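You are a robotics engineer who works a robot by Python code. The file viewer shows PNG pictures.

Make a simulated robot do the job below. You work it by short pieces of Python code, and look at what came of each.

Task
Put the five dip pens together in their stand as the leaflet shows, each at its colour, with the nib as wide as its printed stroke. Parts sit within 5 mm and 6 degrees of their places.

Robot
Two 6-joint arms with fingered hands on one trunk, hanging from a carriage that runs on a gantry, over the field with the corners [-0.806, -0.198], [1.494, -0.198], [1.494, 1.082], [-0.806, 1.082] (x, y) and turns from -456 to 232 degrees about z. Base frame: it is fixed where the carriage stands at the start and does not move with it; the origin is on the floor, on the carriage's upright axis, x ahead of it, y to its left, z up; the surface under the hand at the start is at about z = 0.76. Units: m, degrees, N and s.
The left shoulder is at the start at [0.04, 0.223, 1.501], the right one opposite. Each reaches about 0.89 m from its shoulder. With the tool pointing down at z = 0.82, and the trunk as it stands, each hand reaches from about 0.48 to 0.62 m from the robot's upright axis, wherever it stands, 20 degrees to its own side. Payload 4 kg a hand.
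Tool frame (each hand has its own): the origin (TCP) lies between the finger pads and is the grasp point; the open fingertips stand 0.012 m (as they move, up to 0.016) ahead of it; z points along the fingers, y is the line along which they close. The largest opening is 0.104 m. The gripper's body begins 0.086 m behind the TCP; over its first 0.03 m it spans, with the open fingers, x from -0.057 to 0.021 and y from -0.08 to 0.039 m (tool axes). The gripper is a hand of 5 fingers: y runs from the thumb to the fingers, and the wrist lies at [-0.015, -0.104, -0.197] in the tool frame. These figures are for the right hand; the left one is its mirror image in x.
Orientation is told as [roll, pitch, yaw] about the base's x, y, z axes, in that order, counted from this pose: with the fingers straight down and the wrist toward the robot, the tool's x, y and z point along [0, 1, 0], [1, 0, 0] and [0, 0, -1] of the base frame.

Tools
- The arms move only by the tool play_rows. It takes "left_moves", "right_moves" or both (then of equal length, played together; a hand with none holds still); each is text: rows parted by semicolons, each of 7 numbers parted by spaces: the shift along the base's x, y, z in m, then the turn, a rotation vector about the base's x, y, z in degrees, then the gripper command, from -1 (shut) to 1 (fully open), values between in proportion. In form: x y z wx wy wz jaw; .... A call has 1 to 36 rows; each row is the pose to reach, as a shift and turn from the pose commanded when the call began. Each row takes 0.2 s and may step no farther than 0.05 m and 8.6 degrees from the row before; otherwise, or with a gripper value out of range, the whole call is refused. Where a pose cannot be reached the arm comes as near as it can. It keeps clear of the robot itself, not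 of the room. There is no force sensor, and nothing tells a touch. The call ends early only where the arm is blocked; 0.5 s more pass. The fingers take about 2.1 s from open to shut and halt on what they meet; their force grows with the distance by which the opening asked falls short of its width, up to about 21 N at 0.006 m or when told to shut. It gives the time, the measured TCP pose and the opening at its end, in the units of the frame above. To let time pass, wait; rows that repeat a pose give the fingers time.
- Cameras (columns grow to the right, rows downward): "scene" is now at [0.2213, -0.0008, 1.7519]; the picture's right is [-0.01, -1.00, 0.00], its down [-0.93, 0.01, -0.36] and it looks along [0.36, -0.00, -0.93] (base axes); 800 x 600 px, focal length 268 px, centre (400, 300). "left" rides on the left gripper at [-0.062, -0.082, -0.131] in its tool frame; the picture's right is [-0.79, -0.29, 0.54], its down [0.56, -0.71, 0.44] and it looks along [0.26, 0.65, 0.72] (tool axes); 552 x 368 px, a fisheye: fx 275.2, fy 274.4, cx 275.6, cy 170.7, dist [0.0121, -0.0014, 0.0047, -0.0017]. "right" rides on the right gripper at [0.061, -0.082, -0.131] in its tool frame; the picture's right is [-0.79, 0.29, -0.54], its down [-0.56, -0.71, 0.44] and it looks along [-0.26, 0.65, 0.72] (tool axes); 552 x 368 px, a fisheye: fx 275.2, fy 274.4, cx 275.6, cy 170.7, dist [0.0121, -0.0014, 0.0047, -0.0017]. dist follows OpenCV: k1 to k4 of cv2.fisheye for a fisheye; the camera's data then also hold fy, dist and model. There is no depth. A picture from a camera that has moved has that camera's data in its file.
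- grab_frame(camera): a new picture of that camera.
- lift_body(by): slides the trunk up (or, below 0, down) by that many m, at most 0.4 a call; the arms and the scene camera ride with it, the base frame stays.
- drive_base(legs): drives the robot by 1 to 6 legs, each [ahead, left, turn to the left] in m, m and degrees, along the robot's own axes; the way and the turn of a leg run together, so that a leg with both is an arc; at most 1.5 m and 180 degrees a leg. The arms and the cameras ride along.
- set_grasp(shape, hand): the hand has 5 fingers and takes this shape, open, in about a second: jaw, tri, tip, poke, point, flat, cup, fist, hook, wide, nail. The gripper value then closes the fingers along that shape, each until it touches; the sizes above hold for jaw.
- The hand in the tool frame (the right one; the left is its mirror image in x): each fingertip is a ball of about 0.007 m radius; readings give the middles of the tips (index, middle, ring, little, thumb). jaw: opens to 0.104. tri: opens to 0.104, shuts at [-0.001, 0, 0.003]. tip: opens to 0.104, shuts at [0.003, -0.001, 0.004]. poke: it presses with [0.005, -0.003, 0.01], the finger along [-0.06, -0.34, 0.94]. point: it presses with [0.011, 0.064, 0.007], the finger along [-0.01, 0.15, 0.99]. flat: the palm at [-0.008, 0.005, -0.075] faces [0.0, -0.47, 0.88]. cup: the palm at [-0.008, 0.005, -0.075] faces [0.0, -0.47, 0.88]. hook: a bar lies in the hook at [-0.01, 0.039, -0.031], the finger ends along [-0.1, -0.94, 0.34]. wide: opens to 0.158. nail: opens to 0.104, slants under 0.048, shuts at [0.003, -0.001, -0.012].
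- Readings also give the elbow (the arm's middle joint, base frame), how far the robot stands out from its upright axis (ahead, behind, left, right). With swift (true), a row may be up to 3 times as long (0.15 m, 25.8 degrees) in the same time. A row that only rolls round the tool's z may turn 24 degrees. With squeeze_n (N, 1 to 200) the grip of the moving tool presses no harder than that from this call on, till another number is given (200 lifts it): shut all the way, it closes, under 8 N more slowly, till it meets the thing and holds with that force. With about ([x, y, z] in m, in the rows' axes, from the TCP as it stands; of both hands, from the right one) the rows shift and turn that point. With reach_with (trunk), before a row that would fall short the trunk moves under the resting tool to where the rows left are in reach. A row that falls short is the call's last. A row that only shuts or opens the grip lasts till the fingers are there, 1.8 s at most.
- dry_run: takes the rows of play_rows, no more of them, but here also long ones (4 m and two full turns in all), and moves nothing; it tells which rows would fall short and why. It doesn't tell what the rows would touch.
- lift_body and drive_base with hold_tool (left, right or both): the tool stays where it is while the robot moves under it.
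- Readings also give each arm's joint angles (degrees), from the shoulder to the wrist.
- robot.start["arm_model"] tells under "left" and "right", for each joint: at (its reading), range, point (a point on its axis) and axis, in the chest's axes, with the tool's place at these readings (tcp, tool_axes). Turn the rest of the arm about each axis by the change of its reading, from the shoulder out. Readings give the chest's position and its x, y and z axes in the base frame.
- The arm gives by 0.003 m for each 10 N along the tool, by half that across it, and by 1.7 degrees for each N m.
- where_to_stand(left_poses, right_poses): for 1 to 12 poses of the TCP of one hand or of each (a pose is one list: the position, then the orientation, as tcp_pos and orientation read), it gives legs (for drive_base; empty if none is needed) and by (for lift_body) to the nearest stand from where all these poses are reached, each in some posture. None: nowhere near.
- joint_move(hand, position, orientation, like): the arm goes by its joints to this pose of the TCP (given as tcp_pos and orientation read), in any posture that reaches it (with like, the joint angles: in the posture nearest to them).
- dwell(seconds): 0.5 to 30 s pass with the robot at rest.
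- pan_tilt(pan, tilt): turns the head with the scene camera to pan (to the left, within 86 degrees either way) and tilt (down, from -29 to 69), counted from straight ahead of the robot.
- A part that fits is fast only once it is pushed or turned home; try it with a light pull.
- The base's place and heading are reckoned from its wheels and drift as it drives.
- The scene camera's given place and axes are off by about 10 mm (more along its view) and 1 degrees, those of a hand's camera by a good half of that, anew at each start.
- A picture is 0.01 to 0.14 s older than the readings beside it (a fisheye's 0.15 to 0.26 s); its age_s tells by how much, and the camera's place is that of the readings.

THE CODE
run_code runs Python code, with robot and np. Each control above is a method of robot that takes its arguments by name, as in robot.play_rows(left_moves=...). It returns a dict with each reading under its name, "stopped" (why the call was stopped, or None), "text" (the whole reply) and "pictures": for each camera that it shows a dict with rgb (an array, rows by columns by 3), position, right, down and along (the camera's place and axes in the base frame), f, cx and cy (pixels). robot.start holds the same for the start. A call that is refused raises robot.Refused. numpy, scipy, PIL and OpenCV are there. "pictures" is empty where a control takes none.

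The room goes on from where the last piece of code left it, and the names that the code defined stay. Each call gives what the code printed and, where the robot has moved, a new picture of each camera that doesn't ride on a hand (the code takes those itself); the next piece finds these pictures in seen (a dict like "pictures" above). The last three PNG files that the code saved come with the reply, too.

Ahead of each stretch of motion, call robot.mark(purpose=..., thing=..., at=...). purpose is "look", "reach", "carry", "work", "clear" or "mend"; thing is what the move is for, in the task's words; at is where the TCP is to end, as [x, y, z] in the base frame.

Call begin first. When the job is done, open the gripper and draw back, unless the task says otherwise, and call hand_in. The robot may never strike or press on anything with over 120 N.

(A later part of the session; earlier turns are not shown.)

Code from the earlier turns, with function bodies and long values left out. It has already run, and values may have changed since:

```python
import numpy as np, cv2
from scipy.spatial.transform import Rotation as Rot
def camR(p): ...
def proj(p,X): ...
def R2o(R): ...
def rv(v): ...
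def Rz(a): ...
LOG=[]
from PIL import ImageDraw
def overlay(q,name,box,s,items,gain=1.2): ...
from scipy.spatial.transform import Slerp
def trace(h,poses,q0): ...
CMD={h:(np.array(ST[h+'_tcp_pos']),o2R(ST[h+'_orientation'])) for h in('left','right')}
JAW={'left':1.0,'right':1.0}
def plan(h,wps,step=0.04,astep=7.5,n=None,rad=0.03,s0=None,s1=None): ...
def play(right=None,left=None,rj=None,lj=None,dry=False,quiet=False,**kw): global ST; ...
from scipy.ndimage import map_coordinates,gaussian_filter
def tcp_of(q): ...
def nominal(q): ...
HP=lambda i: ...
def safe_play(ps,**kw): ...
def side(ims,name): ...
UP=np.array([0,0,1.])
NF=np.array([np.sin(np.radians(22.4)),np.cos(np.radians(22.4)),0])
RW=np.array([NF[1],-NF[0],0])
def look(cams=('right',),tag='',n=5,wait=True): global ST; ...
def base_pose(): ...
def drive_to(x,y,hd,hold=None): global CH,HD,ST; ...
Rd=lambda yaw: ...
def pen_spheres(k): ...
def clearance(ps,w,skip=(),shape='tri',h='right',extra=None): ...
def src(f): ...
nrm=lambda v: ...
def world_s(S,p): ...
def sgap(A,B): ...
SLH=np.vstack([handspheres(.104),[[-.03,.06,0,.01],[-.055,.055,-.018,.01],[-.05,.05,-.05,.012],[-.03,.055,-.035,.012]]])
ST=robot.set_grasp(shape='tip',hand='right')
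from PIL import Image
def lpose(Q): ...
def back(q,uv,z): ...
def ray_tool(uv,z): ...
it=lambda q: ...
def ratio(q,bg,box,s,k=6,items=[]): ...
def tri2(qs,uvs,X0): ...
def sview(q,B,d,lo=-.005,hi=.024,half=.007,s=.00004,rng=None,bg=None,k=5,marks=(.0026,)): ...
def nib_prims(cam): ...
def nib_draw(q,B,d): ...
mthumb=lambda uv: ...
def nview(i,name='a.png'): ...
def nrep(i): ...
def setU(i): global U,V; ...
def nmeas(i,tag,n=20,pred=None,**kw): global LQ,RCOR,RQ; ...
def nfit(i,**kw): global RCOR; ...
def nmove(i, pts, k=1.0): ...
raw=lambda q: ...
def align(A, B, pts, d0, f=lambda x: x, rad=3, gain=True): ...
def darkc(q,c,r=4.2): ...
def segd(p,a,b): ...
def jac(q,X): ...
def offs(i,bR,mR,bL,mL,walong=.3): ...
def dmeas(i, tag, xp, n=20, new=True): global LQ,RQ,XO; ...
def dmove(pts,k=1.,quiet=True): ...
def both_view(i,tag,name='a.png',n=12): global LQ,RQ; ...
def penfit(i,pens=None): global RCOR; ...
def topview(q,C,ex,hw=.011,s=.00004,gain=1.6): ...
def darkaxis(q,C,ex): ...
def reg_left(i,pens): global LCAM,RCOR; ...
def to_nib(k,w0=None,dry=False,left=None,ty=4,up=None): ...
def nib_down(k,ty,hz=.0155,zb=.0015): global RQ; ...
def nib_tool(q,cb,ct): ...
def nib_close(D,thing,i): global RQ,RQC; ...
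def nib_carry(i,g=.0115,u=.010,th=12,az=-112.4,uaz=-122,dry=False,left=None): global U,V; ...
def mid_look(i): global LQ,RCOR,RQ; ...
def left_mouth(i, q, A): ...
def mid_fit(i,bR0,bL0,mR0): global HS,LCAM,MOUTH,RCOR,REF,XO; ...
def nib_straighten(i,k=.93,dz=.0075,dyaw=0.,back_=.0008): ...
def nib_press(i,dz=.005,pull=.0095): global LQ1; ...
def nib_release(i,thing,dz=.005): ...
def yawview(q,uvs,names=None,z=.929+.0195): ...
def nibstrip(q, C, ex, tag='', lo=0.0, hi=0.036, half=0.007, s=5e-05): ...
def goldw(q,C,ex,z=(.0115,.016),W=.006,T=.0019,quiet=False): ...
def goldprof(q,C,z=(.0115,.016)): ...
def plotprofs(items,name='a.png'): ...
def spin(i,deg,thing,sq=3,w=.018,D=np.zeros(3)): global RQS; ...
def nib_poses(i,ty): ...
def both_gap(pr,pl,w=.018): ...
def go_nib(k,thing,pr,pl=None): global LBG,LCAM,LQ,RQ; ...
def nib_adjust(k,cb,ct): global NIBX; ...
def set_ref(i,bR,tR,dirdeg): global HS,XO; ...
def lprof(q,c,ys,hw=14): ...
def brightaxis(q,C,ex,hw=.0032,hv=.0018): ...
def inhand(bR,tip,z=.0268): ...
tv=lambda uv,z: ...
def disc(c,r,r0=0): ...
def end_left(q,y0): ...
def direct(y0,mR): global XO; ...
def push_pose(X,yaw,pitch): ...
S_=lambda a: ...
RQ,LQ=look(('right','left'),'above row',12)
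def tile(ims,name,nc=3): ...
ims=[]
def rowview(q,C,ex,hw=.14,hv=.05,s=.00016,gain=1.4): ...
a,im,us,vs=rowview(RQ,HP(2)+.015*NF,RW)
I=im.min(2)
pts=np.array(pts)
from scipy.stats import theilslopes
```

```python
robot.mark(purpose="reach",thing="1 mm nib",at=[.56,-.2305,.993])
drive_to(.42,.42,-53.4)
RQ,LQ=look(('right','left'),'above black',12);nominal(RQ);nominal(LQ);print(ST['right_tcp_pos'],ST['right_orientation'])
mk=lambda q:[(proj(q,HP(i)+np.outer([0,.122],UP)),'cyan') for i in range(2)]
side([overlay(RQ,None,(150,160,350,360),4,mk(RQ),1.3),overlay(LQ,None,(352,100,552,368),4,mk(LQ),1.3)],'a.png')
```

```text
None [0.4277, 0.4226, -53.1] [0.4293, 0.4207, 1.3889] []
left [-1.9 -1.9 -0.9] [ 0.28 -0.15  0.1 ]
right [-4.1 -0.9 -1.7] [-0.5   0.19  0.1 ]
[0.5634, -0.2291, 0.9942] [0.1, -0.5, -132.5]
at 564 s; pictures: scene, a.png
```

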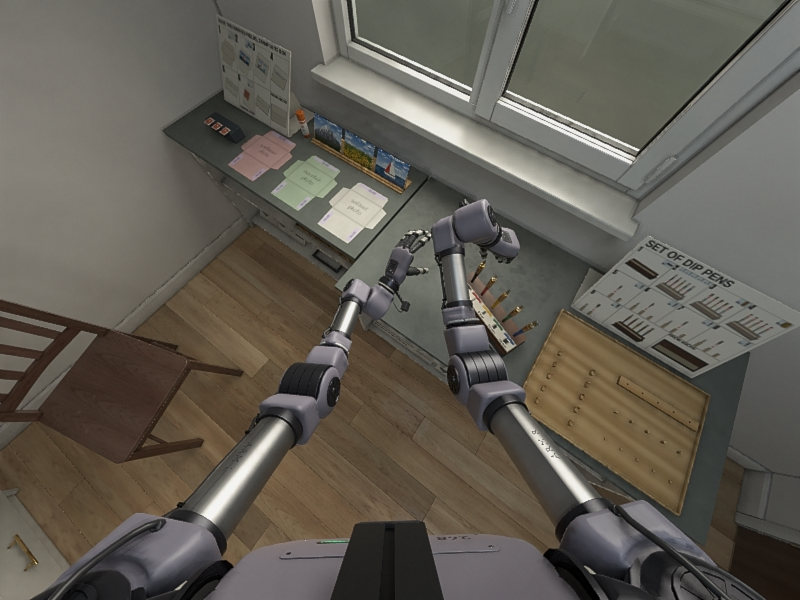

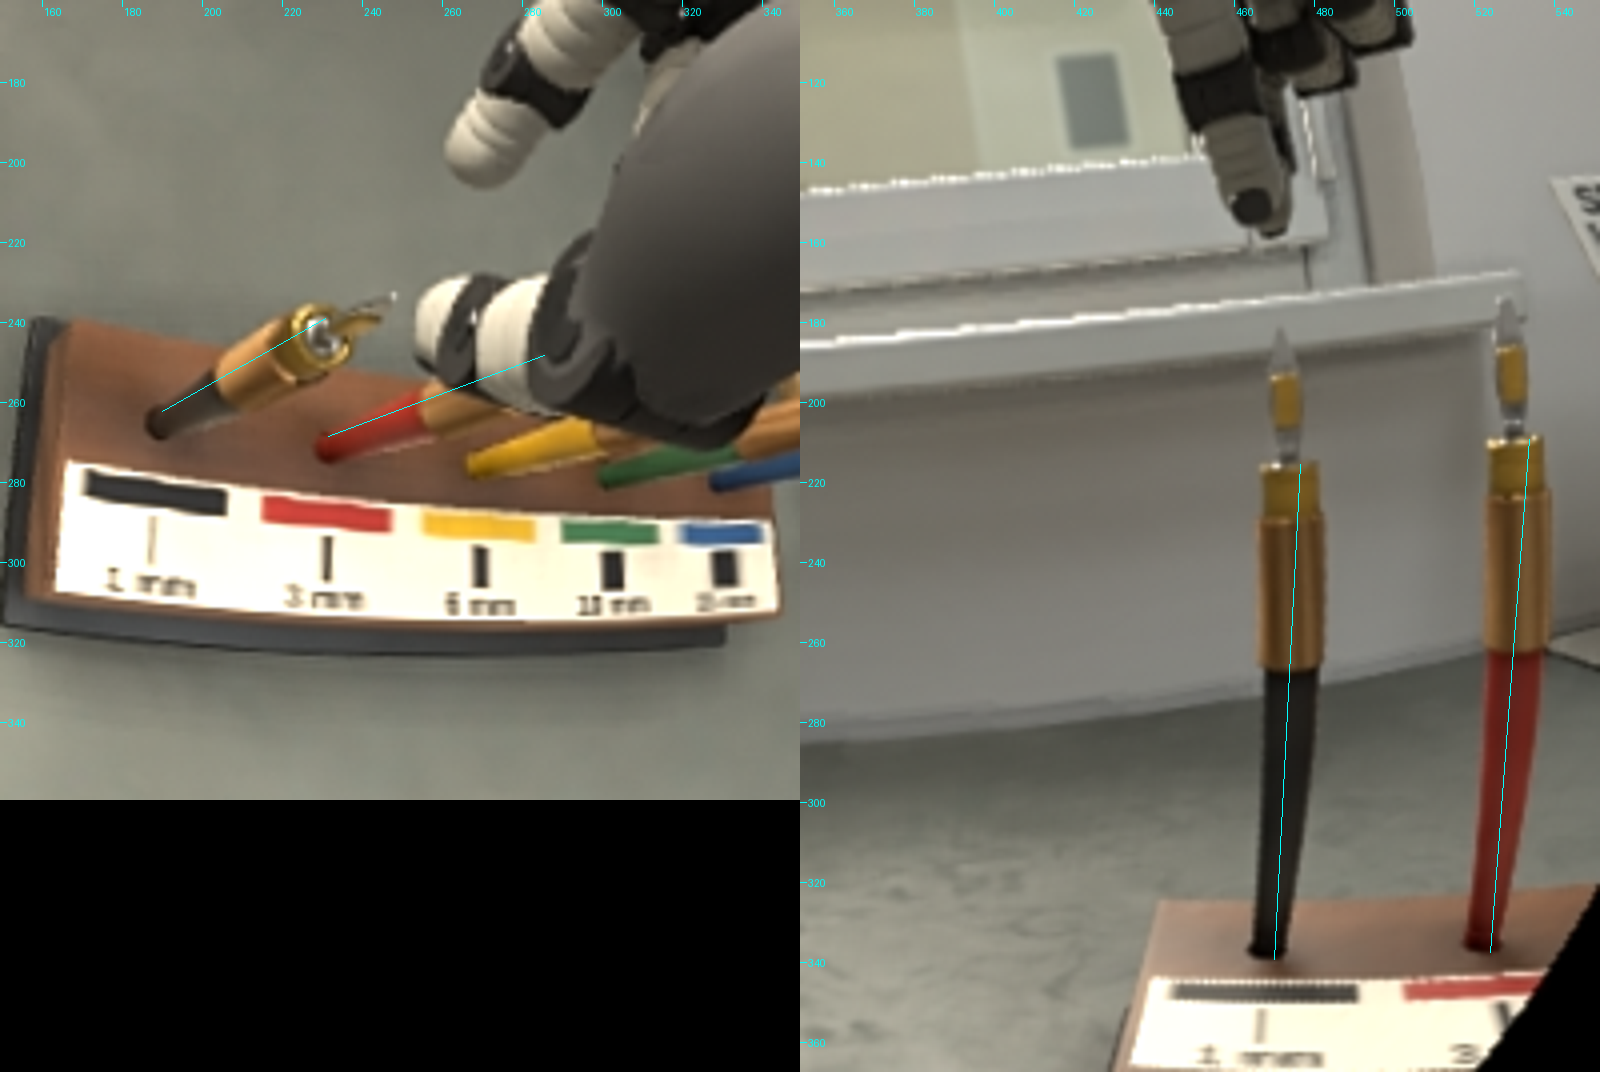

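```python
qs=[dict(LOG[i]) for i in(371,400,401)]
for q in qs: nominal(q)
side([overlay(q,None,(235,200,285,250),9,[],1.5) for q in qs]+[overlay(RQ,None,(210,215,260,265),9,[],1.5)],'a.png')
```

```text
at 564 s; pictures: a.png
```

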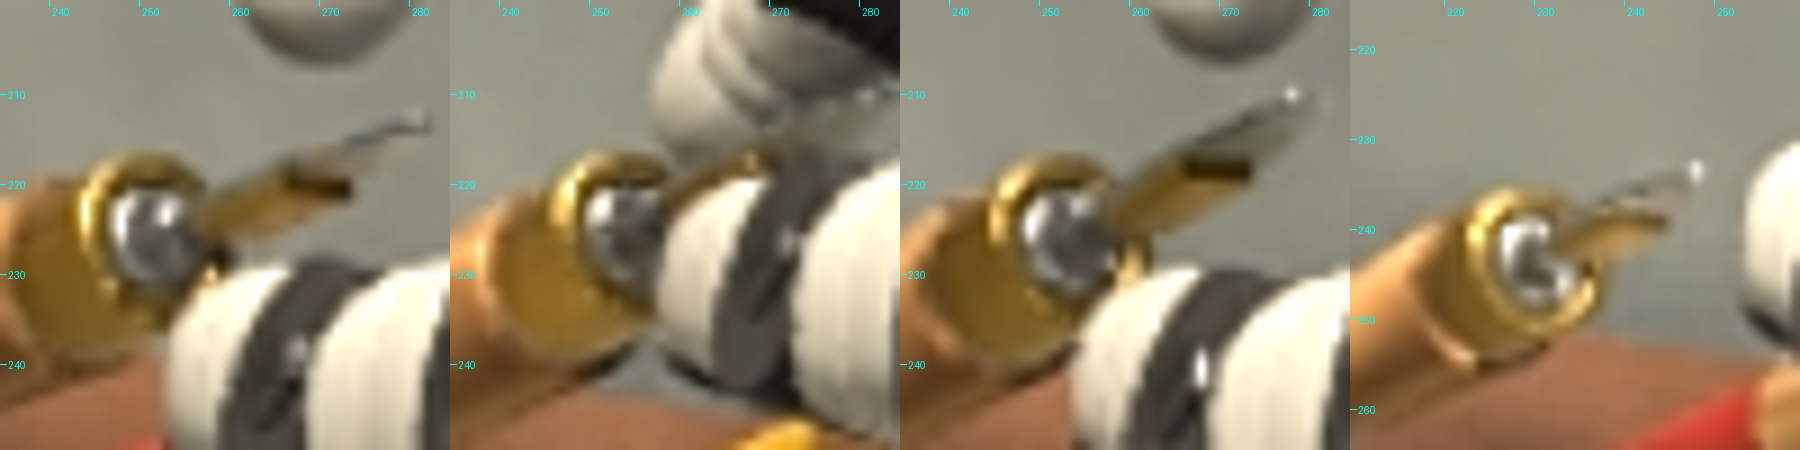

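```python
def rel(q,uv,z):
    P,R=tcp_of(q);return back(q,np.array(uv,float),z)-P
for q,s,t in[(qs[0],(251.8,225.5),(280.8,212.5)),(qs[1],(254,225.3),(280.8,210)),(qs[2],(253.5,225.8),(279,210.5)),(RQ,(229.7,243.4),(248,233.5))]:
    a=rel(q,s,.929);b_=rel(q,t,.960);P,R=tcp_of(q);print((a*1000).round(1),(b_*1000).round(1),'mid',((a+b_)*500).round(1),'tool',(R.T@(a+b_)*500).round(1))
```

```text
[  6.5  -1.3 -17.8] [ 6.4 -1.3 13.2] mid [ 6.5 -1.3 -2.3] tool [ 5.7 -3.7  1.7]
[  5.   -2.  -18.1] [ 4.7 -1.9 12.9] mid [ 4.8 -2.  -2.6] tool [ 4.9 -2.   2.4]
[  5.4  -2.2 -18.1] [ 6.  -2.3 12.9] mid [ 5.7 -2.3 -2.6] tool [ 5.6 -2.8  2.4]
[  3.5   0.4 -65.2] [  2.4   0.3 -34.2] mid [  3.    0.3 -49.7] tool [ 1.9 -2.7 49.7]
at 564 s; pictures: none, as the robot has not moved
```

```python
p0=CMD['right'];D=np.array([-.0018,.0023,-.0468])
ps=[(p0[0]+D*np.array([min(1,a*2),min(1,a*2),a]),p0[1]) for a in(.2,.5,.78,.94,1)]
robot.mark(purpose="reach",thing="1 mm nib",at=[float(x) for x in np.array(ST['right_tcp_pos'])+D])
safe_play(ps)
RQ,LQ=look(('right','left'),'around black',16);nominal(RQ);nominal(LQ)
side([overlay(RQ,None,(235,200,285,250),14,[],1.5),overlay(LQ,None,(445,170,500,235),12,[],1.5)],'a.png')
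```

```text
right n 5 t 566.4 pos [0.5608, -0.2283, 0.9472] err mm [-4.5 -2.4 -2. ] deg [-0.5   0.19  0.1 ] w 0.0186 q [33.4, -9.9, 0.0, 58.6, -45.7, -88.3, 84.2] chest [0.4297, 0.4206, 1.3889]
at 567 s; pictures: scene, a.png
```

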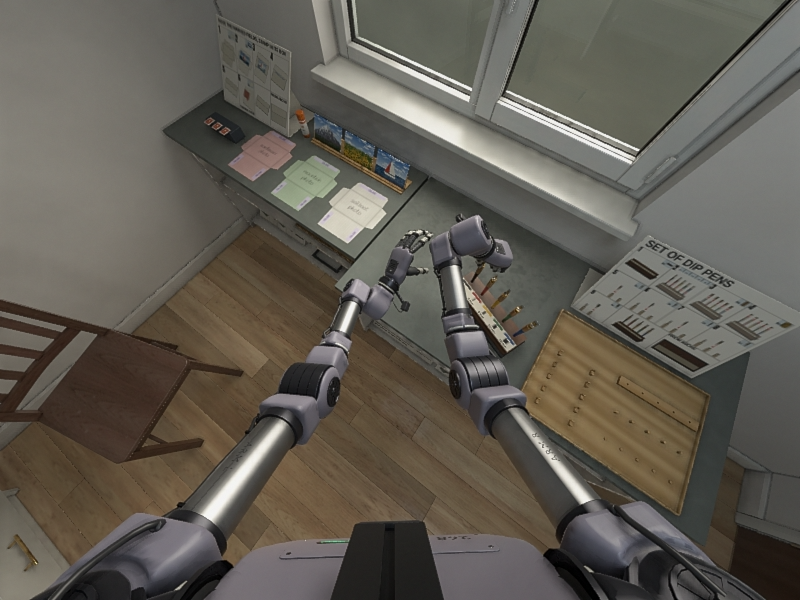

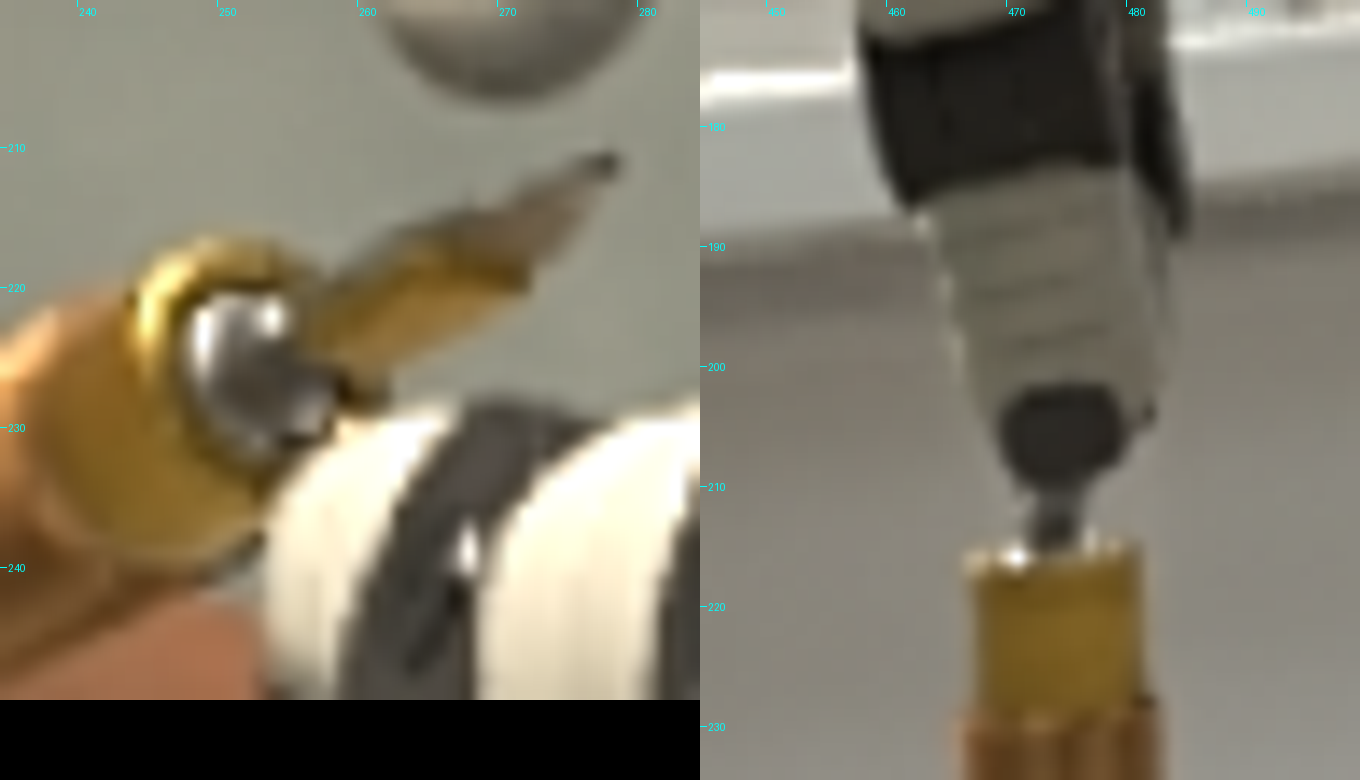

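```python
Q_pre=RQ;LQ_pre=LQ;LCAM=(LQ['position'].copy(),camR(LQ))
spin(0,-6,"1 mm nib",sq=3,w=.020)
side([overlay(RQS,None,(235,200,285,250),12,[],1.5),overlay(RQ,None,(235,200,285,250),12,[],1.5),overlay(LQ,None,(445,170,500,235),10,[],1.5)],'a.png');print(ST['right_tcp_pos'],ST['right_orientation'])
```

```text
closed [[6.5, 5.6, 4.4], [-9.7, -4.1, -48.9], [0.3, -7.9, 2.4]] 0.0
turned [[5.8, 3.6, 4.8], [-10.0, -3.5, -52.8], [0.4, -8.9, 2.6]] [0.4, -0.7, -138.2]
[0.5621, -0.2284, 0.9471] [0.3, -0.6, -138.3]
at 571 s; pictures: scene, b.png, a.png
```

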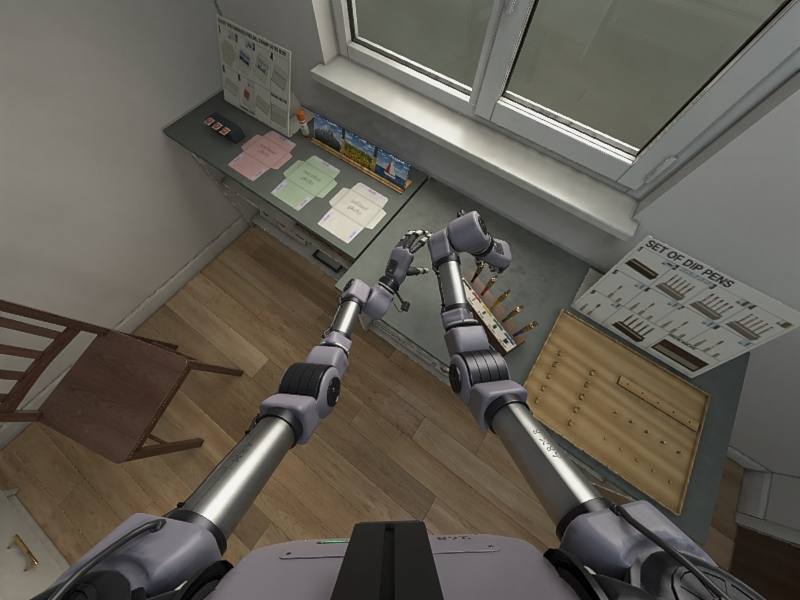

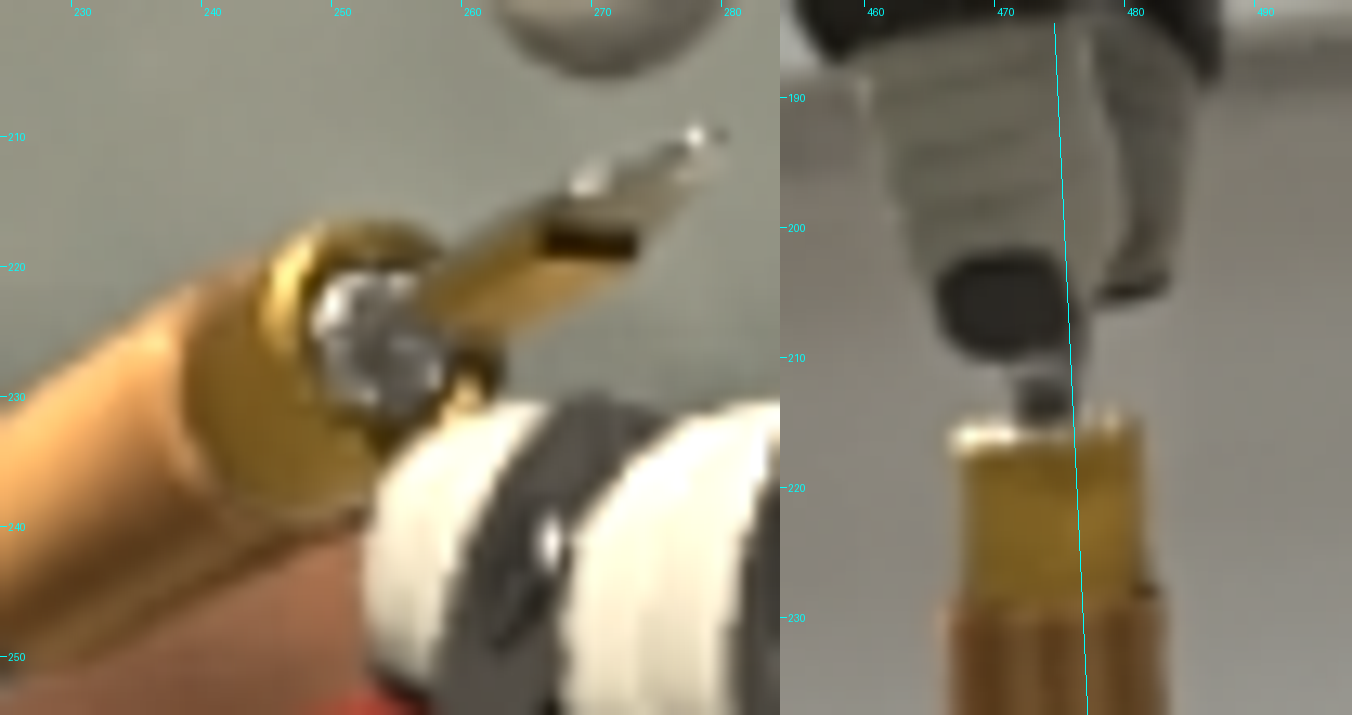

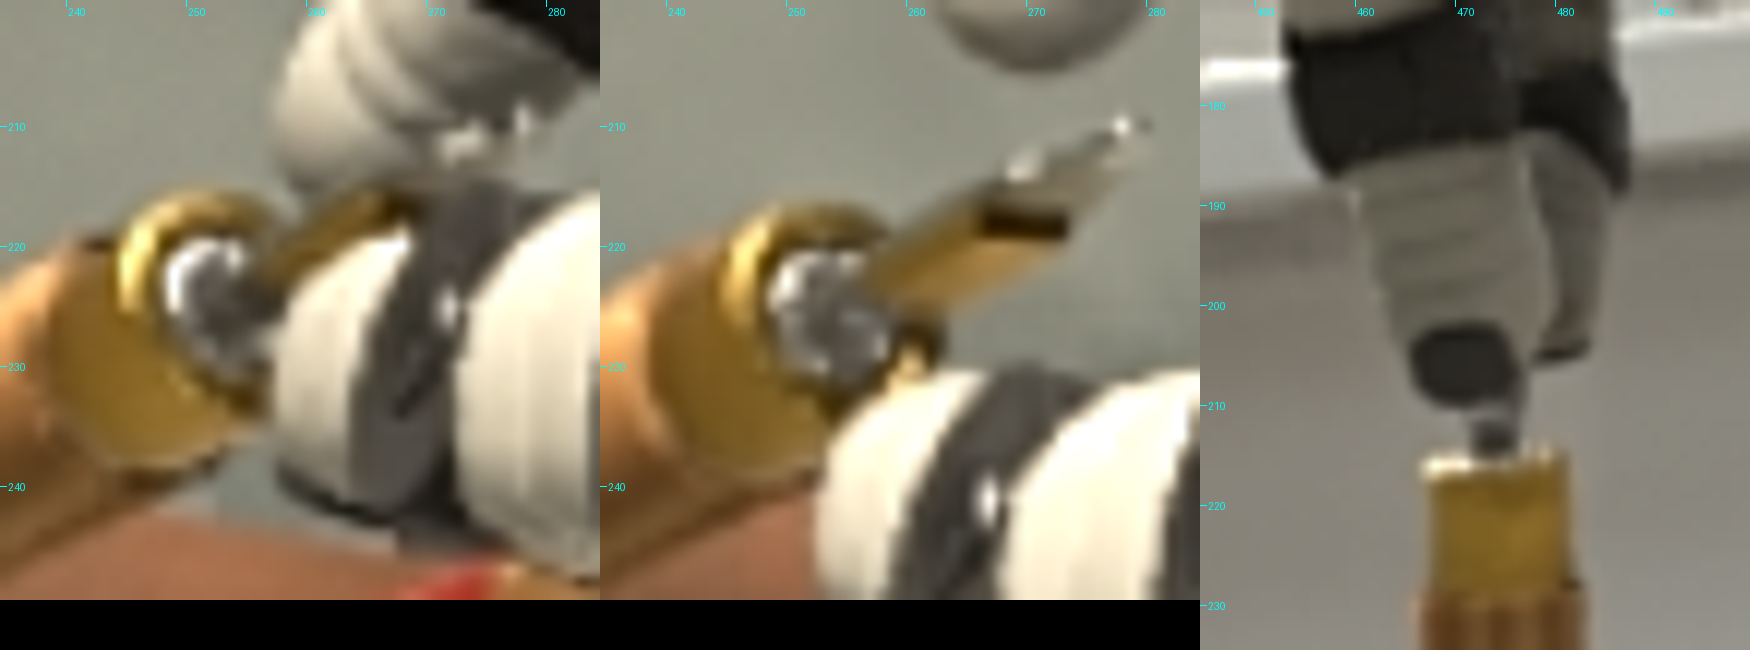

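```python
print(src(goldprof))
q398=dict(LOG[398]);nominal(q398);nominal(RQ)
items=[(Q_pre,(264,221.5),.9435,RW,'black pre'),(RQ,(265,221),.9435,RW,'black post'),(qs[2],(265,221),.9435,RW,'red final'),(qs[0],(264,221.5),.9435,RW,'black released'),(q398,(265,221),.9435,RW,'red over')]
plotprofs(items,'a.png')
tile([topview(q,back(q,np.array(uv,float),.9485),RW,hw=.009,s=.00003)[0] for q,uv in[(Q_pre,(269,218.7)),(RQ,(270,218.3)),(qs[2],(270,218.5))]],'b.png')
```

```text
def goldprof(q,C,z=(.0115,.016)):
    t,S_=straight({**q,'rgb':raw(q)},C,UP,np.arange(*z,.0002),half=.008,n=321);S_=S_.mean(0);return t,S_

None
at 571 s; pictures: a.png, b.png
```

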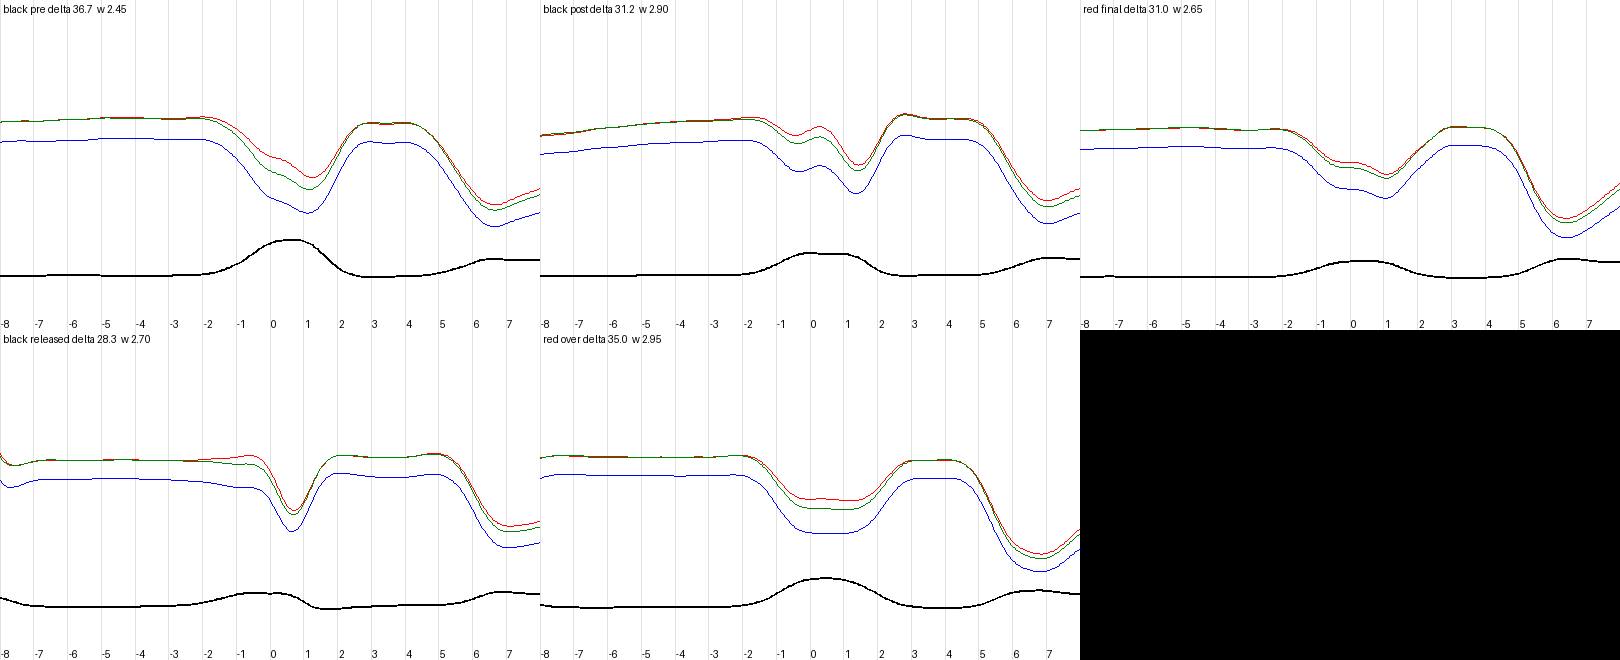

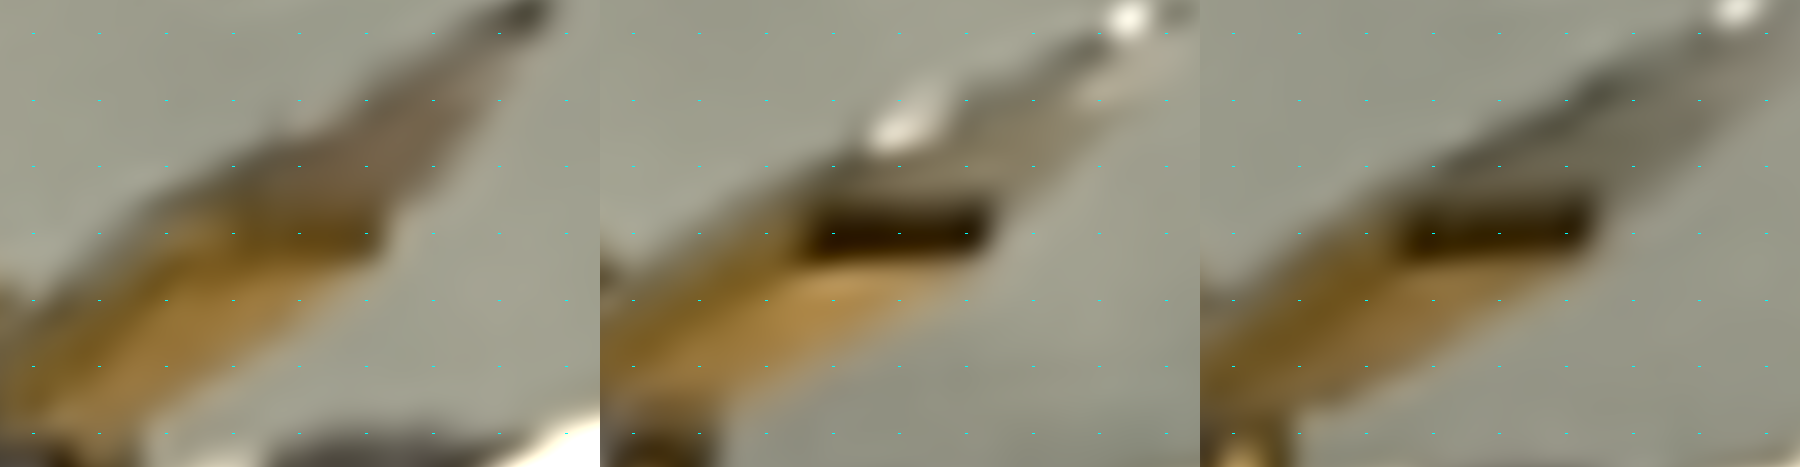

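```python
items=[(Q_pre,(252.3,225.5),.929,RW,'black pre'),(RQ,(253.5,225.6),.929,RW,'black post'),(qs[2],(253.5,225.8),.929,RW,'red final'),(qs[0],(251.8,225.5),.929,RW,'black released'),(q398,(253.5,225.5),.929,RW,'red over')]
plotprofs(items,'a.png')
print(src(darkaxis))
for q,uv in[(RQ,(270,218.3)),(qs[2],(270,218.5))]: print(darkaxis(q,back(q,np.array(uv,float),.9485),RW))
```

```text
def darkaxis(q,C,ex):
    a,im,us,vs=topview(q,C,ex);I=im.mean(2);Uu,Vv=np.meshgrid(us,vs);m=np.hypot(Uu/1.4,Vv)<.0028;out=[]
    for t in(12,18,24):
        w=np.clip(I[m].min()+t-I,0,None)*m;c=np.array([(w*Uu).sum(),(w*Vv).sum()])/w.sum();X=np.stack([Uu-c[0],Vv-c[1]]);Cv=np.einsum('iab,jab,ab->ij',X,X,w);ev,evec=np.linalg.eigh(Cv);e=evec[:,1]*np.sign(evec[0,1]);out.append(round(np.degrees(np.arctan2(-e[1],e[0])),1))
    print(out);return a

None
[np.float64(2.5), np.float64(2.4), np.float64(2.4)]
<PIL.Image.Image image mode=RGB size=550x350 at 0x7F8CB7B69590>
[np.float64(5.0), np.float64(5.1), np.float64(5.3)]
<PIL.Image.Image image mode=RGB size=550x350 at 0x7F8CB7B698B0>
at 571 s; pictures: a.png
```

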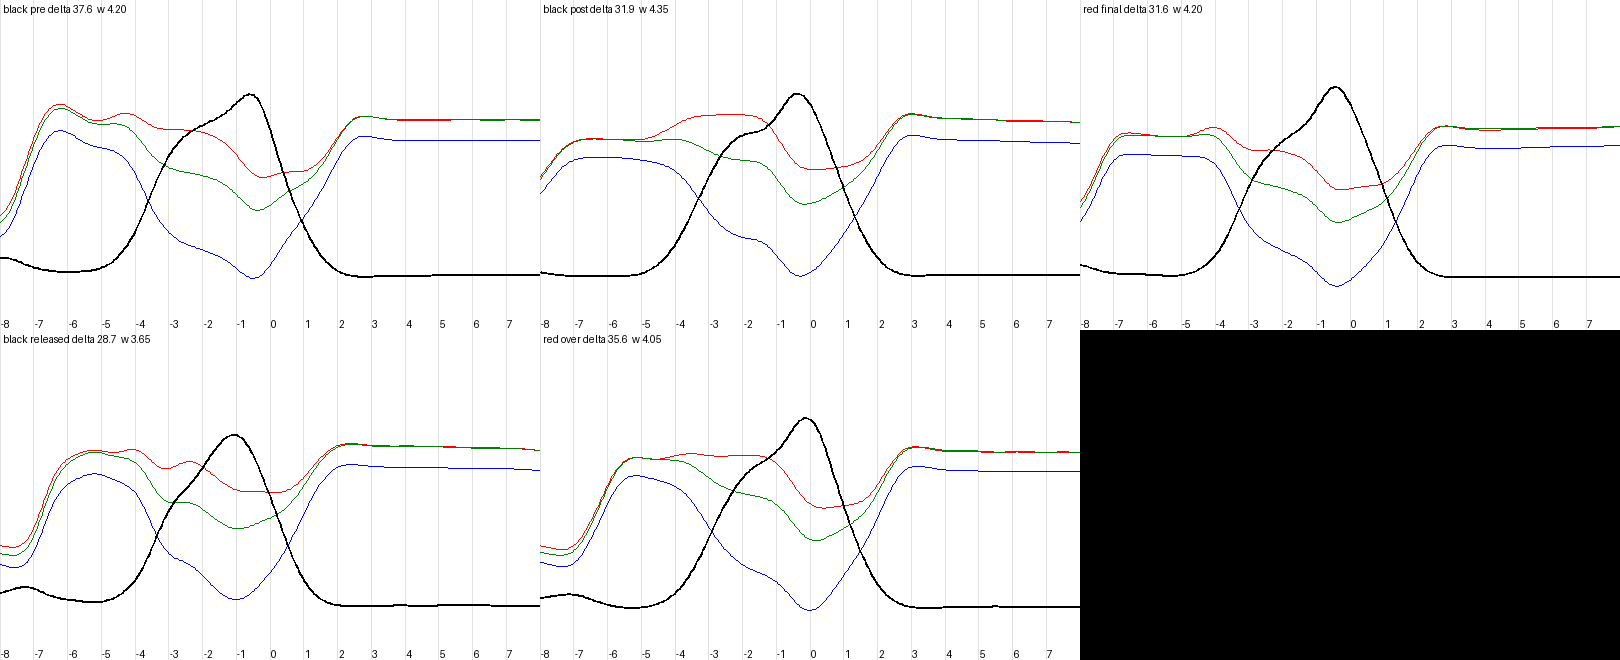

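```python
p0=CMD['right'];l0=CMD['left'];Re=rv(nrm(np.cross(Rd(-105)[:,1]*[1,1,0],UP))*-10)@Rd(-105);print(R2o(Re))
sl=Slerp([0,1],Rot.from_matrix([p0[1],Re]));S_=lambda a:sl(a).as_matrix()
wps=[(p0[0]+[0,0,.025],p0[1]),(p0[0]+[-.003,.003,.055],p0[1]),(np.array([.47,-.165,1.03]),S_(.4)),(np.array([.30,-.10,1.04]),Re)]
pr=plan('right',wps,step=.042,rad=.02,s0=.25)
T=trace('right',pr,ST['right_joint angles'])
for p,t,c in zip(pr,T,clearance(pr,.02,shape='tip')): print(p[0].round(4),t.round(1),c)
pl=plan('left',[(l0[0]+[-.01,.09,.04],l0[1])],n=len(pr))
print(trace('left',pl,ST['left_joint angles']).round(1)[::3]);both_gap(pr,pl)
rj=[JAW['right']]*5+[1.]*(len(pr)-5)
play(pr,pl,rj=rj,dry=True);
```

```text
[   0.   10. -105.]
[ 0.5654 -0.2255  0.9593] [ 36.7 -10.3  55.4 -45.2 -92.8  89.5   0.   10.4   8.5  -1. ] -2.0
[ 0.5645 -0.2245  0.9833] [ 37.  -10.6  59.3 -45.7 -95.9  86.7   0.   10.    9.1  -1. ] 10.0
[ 0.5454 -0.2119  1.009 ] [ 33.5 -10.5  70.6 -45.8 -99.7  78.5   0.    8.5  10.5  -1. ] 39.0
[ 0.5122 -0.1912  1.0182] [  27.3   -9.3   84.   -44.  -101.9   68.7    0.     7.1   12.    -1. ] 41.0
[ 0.4789 -0.1707  1.0274] [  22.    -7.4   95.7  -40.8 -104.5   60.1    0.     7.3   11.    -1. ] 51.0
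[ 0.4425 -0.1545  1.0316] [  17.    -3.6  105.6  -35.2 -107.1   53.9    0.     7.9    9.7   -1. ] 59.0
[ 0.405  -0.1401  1.0338] [  11.7    2.3  114.4  -27.2 -110.1   50.8    0.     4.9    8.2   -1. ] 56.0
[ 0.3675 -0.1258  1.036 ] [   5.6   10.8  122.8  -16.  -112.9   51.8    0.     2.1    6.4   -1. ] 58.0
[ 0.3337 -0.1129  1.038 ] [  -2.    22.4  130.2   -2.  -113.2   58.6    0.     1.8    4.5   -1. ] 64.0
[ 0.3112 -0.1043  1.0393] [  -9.9   35.   135.2   10.6 -109.4   68.8    0.     5.6    3.1   -1. ] 76.0
[ 0.3  -0.1   1.04] [ -16.1   45.4  137.6   18.2 -104.1   77.6    0.     6.4    2.2   -1. ] 83.0
[[  30.5  -12.1   35.9  127.7  -42.4 -113.4    0.     4.5    1.9    1. ]
 [  18.8  -13.5   59.1  112.   -37.3  -96.6    0.    -3.3    3.3    1. ]
 [  11.   -14.6   73.6  100.9  -36.6  -85.     0.    -5.4    3.8    1. ]
 [   5.6  -15.3   83.    94.3  -37.2  -77.9    0.    -6.4    4.2    1. ]]
arm gap 87 left to pens 155 left margin -6.5 sv 1.9
left hand would fall short: row 3, 4, 5, 6, 7, 8, 9, 10, 11 (row 3: the arm would meet the robot's body; short by 0.006 m and 0.0 degrees; the last pose is in reach with the trunk moved by 0.1 m; with reach_with the robot looks for a place from which the rows are in reach)
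left fingertips at the last pose, as now bent (base frame): [[0.725, -0.094, 1.034], [0.743, -0.098, 1.025], [0.763, -0.096, 1.017], [0.788, -0.081, 1.009], [0.691, -0.04, 0.936]]
right fingertips at the last pose, as now bent (base frame): [[0.299, -0.118, 1.031], [0.285, -0.103, 1.085], [0.27, -0.097, 1.094], [0.255, -0.091, 1.1], [0.301, -0.084, 1.038]]
at 571 s; pictures: scene
```

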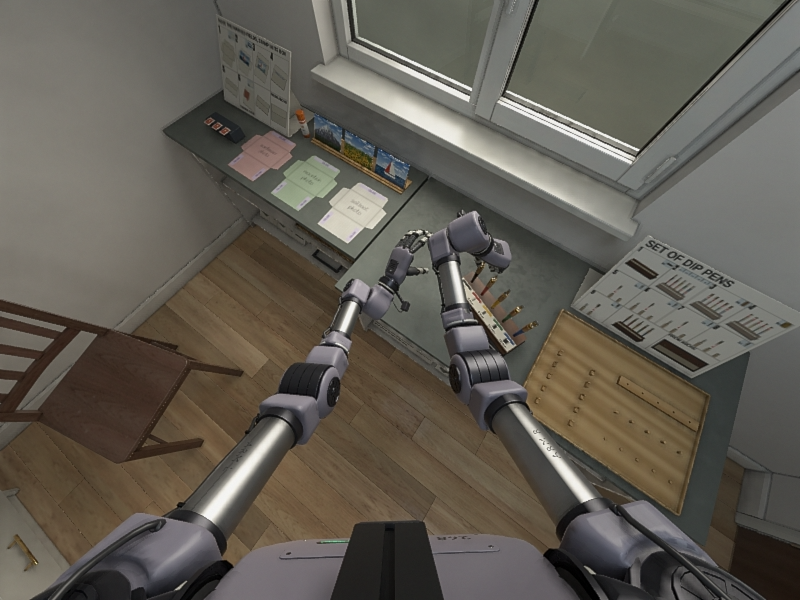

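```python
wps=[(p0[0]+[0,0,.03],p0[1]),(p0[0]+[-.003,.003,.055],p0[1]),(p0[0]+[-.03,.015,.085],rv(UP*6)@p0[1])]
pr=plan('right',wps,step=.028,rad=.02,s0=.35)
T=trace('right',pr,ST['right_joint angles']);n=len(pr)
rj=[JAW['right'] if p[0][2]<p0[0][2]+.05 else 1. for p in pr]
for p,t,c,j in zip(pr,T,clearance(pr,.02,shape='tip'),rj): print(p[0].round(4),t.round(1),c,j)
both_gap(pr,[CMD['left']]*n,w=.104)
b0=base_pose();dv=Rz(b0[1])@np.array([-.22,0,0]);PS_=np.vstack([pen_spheres(k) for k in range(5)])
print(clearance([(pr[-1][0]+dv*a,pr[-1][1]) for a in np.linspace(0,1,12)],.104,shape='tip'),[round(sgap(world_s(SLH,(CMD['left'][0]+dv*a,CMD['left'][1])),PS_)) for a in np.linspace(0,1,8)])
robot.mark(purpose="clear",thing="1 mm nib",at=[float(x) for x in pr[-1][0]+dv])
safe_play(pr,rj=rj)
RQ,LQ=look(('right','left'),'off black',12);nominal(RQ);nominal(LQ)
side([overlay(RQ,None,(100,160,350,360),4,[],1.3),overlay(LQ,None,(352,100,552,368),4,[],1.3)],'a.png')
```

```text
[ 0.5655 -0.2255  0.958 ] [ 36.6 -10.2  55.2 -45.2 -92.6  89.7   0.   10.4   8.5  -1. ] -3.0 -0.6153846153846154
[ 0.5652 -0.2253  0.9755] [ 36.9 -10.5  57.9 -45.5 -94.8  87.7   0.   10.2   8.9  -1. ] 3.0 -0.6153846153846154
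[ 0.5617 -0.2226  1.    ] [ 36.8 -10.8  62.6 -46.1 -98.   84.2   0.    9.7   9.5  -1. ] 25.0 1.0
[ 0.5499 -0.2169  1.0181] [ 34.8 -10.7  69.7 -46.6 -99.7  78.2   0.    8.8  10.4  -1. ] 45.0 1.0
[ 0.5403 -0.2127  1.0288] [  33.2  -10.4   74.7  -46.6 -100.5   73.8    0.     8.4   11.    -1. ] 58.0 1.0
[ 0.5355 -0.2105  1.0342] [  32.5  -10.3   77.   -46.6 -101.    71.7    0.     8.2   11.3   -1. ] 61.0 1.0
arm gap 86 left to pens 153 left margin 6.9 sv 1.1
[73. 68. 68. 60. 58. 61. 60. 61. 67. 72. 75. 83.] [153, 155, 158, 160, 167, 179, 195, 211]
right n 6 t 572.7 pos [0.5322, -0.2124, 1.0312] err mm [-3.3 -1.9 -3. ] deg [-0.78  0.04  0.1 ] w 0.0949 q [31.5, -10.3, 0.0, 77.9, -47.0, -100.2, 71.7] chest [0.43, 0.4205, 1.3894]
at 573 s; pictures: scene, a.png
```

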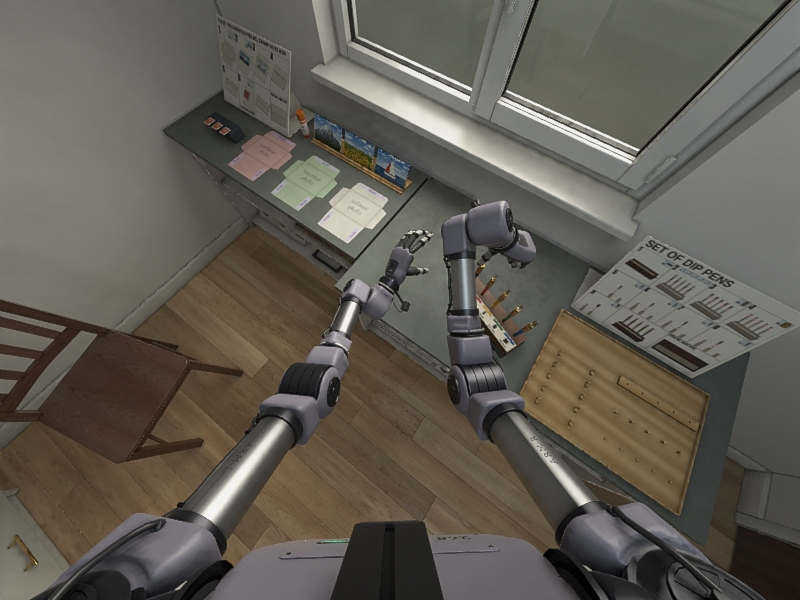

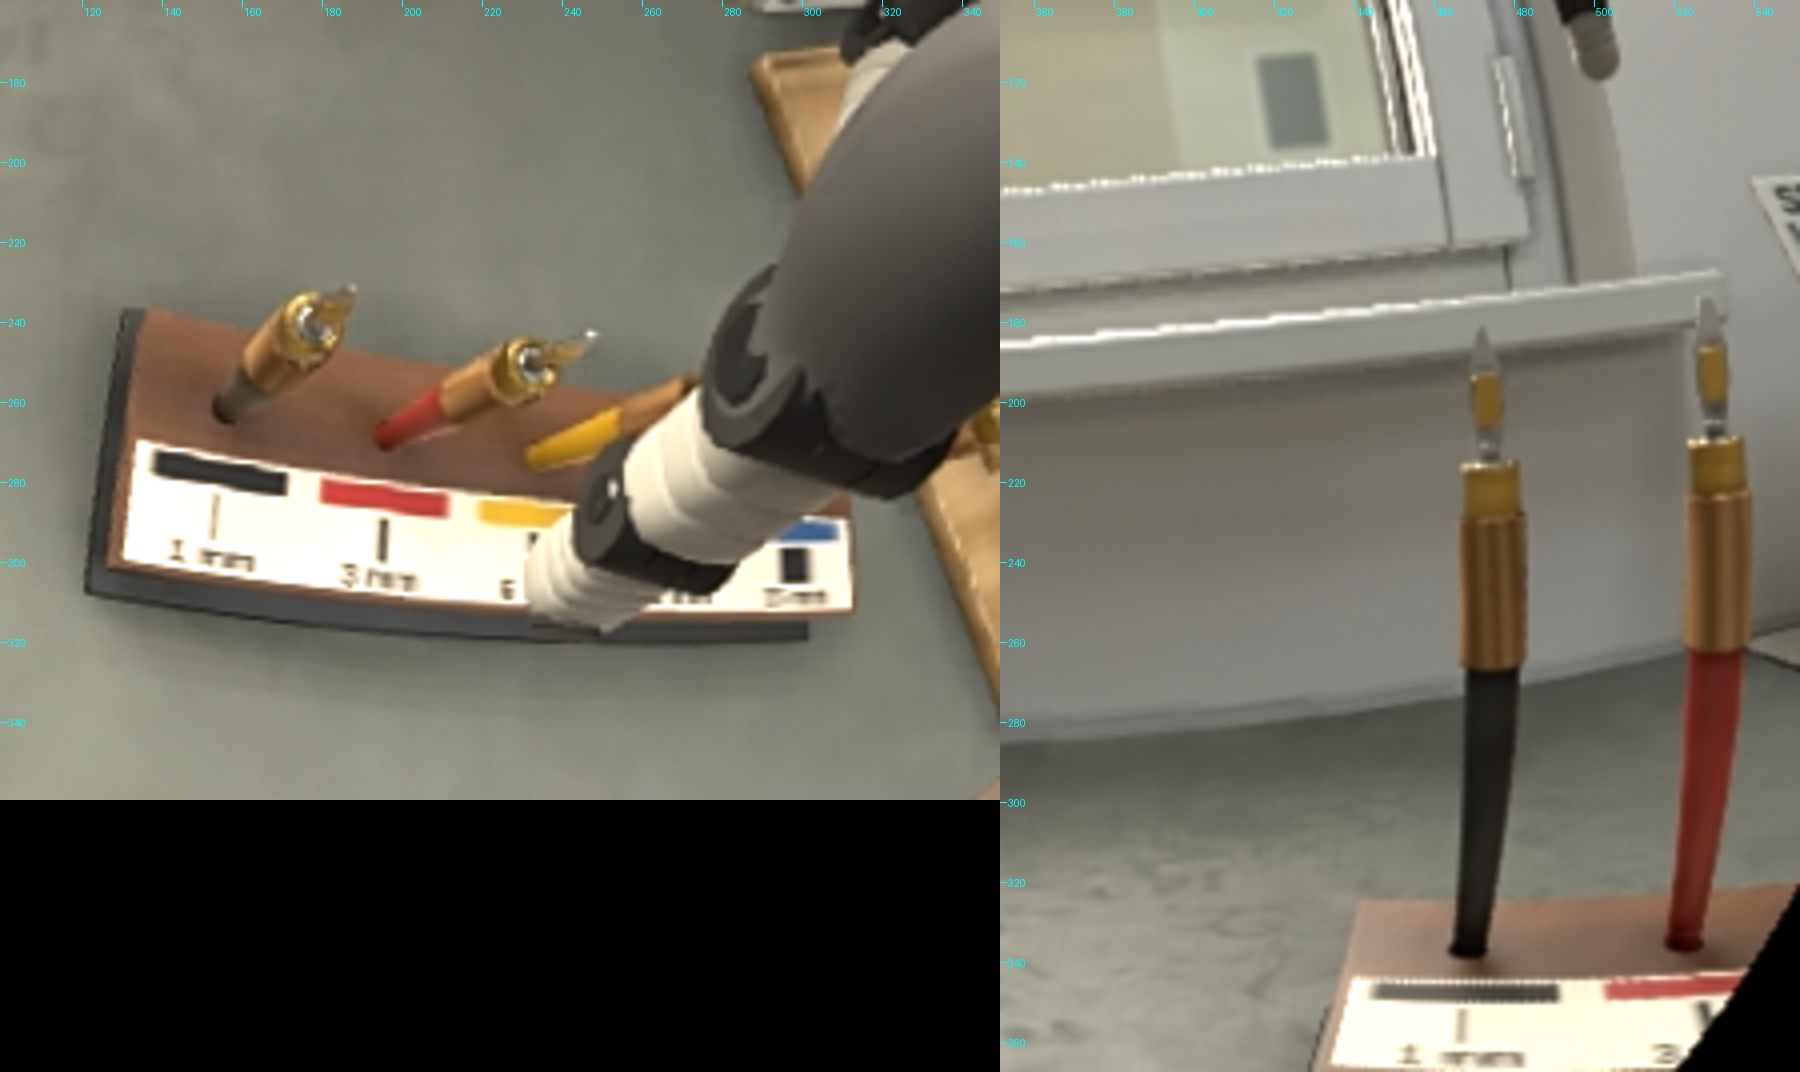

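```python
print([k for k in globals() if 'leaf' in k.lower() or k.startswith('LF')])
Cl=np.array([.02,-.43,.92]);c=[]
for q in LOG:
    try:
        qq=dict(q)
        if qq['cam']!='scene': nominal(qq)
        uv=proj(qq,Cl)[0];d=np.linalg.norm(qq['position']-Cl);h,w=q['rgb'].shape[:2]
        if 30<uv[0]<w-30 and 30<uv[1]<h-30 and (Cl-qq['position'])@qq['along']>0: c.append((round(d,3),q['id'],q['cam'],q['tag'],uv.round(0).tolist()))
    except Exception as e: pass
for x in sorted(c)[:25]: print(x)
```

```text
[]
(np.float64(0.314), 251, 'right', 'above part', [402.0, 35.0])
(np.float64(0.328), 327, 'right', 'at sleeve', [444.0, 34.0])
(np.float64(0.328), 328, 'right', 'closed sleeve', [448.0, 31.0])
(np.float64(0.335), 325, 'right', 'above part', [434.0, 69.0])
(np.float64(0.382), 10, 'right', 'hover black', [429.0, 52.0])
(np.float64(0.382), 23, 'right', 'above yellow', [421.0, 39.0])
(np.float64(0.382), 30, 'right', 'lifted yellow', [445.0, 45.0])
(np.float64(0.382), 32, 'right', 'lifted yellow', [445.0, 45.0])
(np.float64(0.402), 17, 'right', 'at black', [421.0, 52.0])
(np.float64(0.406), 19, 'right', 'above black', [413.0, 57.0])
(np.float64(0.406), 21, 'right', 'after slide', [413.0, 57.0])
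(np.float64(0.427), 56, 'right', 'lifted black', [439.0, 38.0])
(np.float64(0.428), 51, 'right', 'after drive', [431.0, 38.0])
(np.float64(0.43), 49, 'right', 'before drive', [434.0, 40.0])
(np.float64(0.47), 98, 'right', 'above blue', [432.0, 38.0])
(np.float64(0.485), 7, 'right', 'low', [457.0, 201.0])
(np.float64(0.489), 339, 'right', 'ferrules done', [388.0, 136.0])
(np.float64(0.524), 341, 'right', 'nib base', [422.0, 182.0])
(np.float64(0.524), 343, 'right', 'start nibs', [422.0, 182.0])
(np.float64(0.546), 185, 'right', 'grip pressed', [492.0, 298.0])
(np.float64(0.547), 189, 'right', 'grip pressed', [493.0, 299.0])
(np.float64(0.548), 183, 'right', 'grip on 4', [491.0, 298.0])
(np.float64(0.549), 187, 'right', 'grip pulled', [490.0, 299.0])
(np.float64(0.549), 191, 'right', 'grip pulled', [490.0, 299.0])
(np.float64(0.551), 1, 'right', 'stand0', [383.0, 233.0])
at 573 s; pictures: none, as the robot has not moved
```

```python
side([overlay(LOG[325],None,(290,0,540,170),4,[],1.4),overlay(LOG[339],None,(290,40,490,220),4,[],1.4)],'a.png')
overlay(LOG[7],None,(370,110,552,290),7,[],1.4).save('b.png')
```

```text
at 573 s; pictures: a.png, b.png
```

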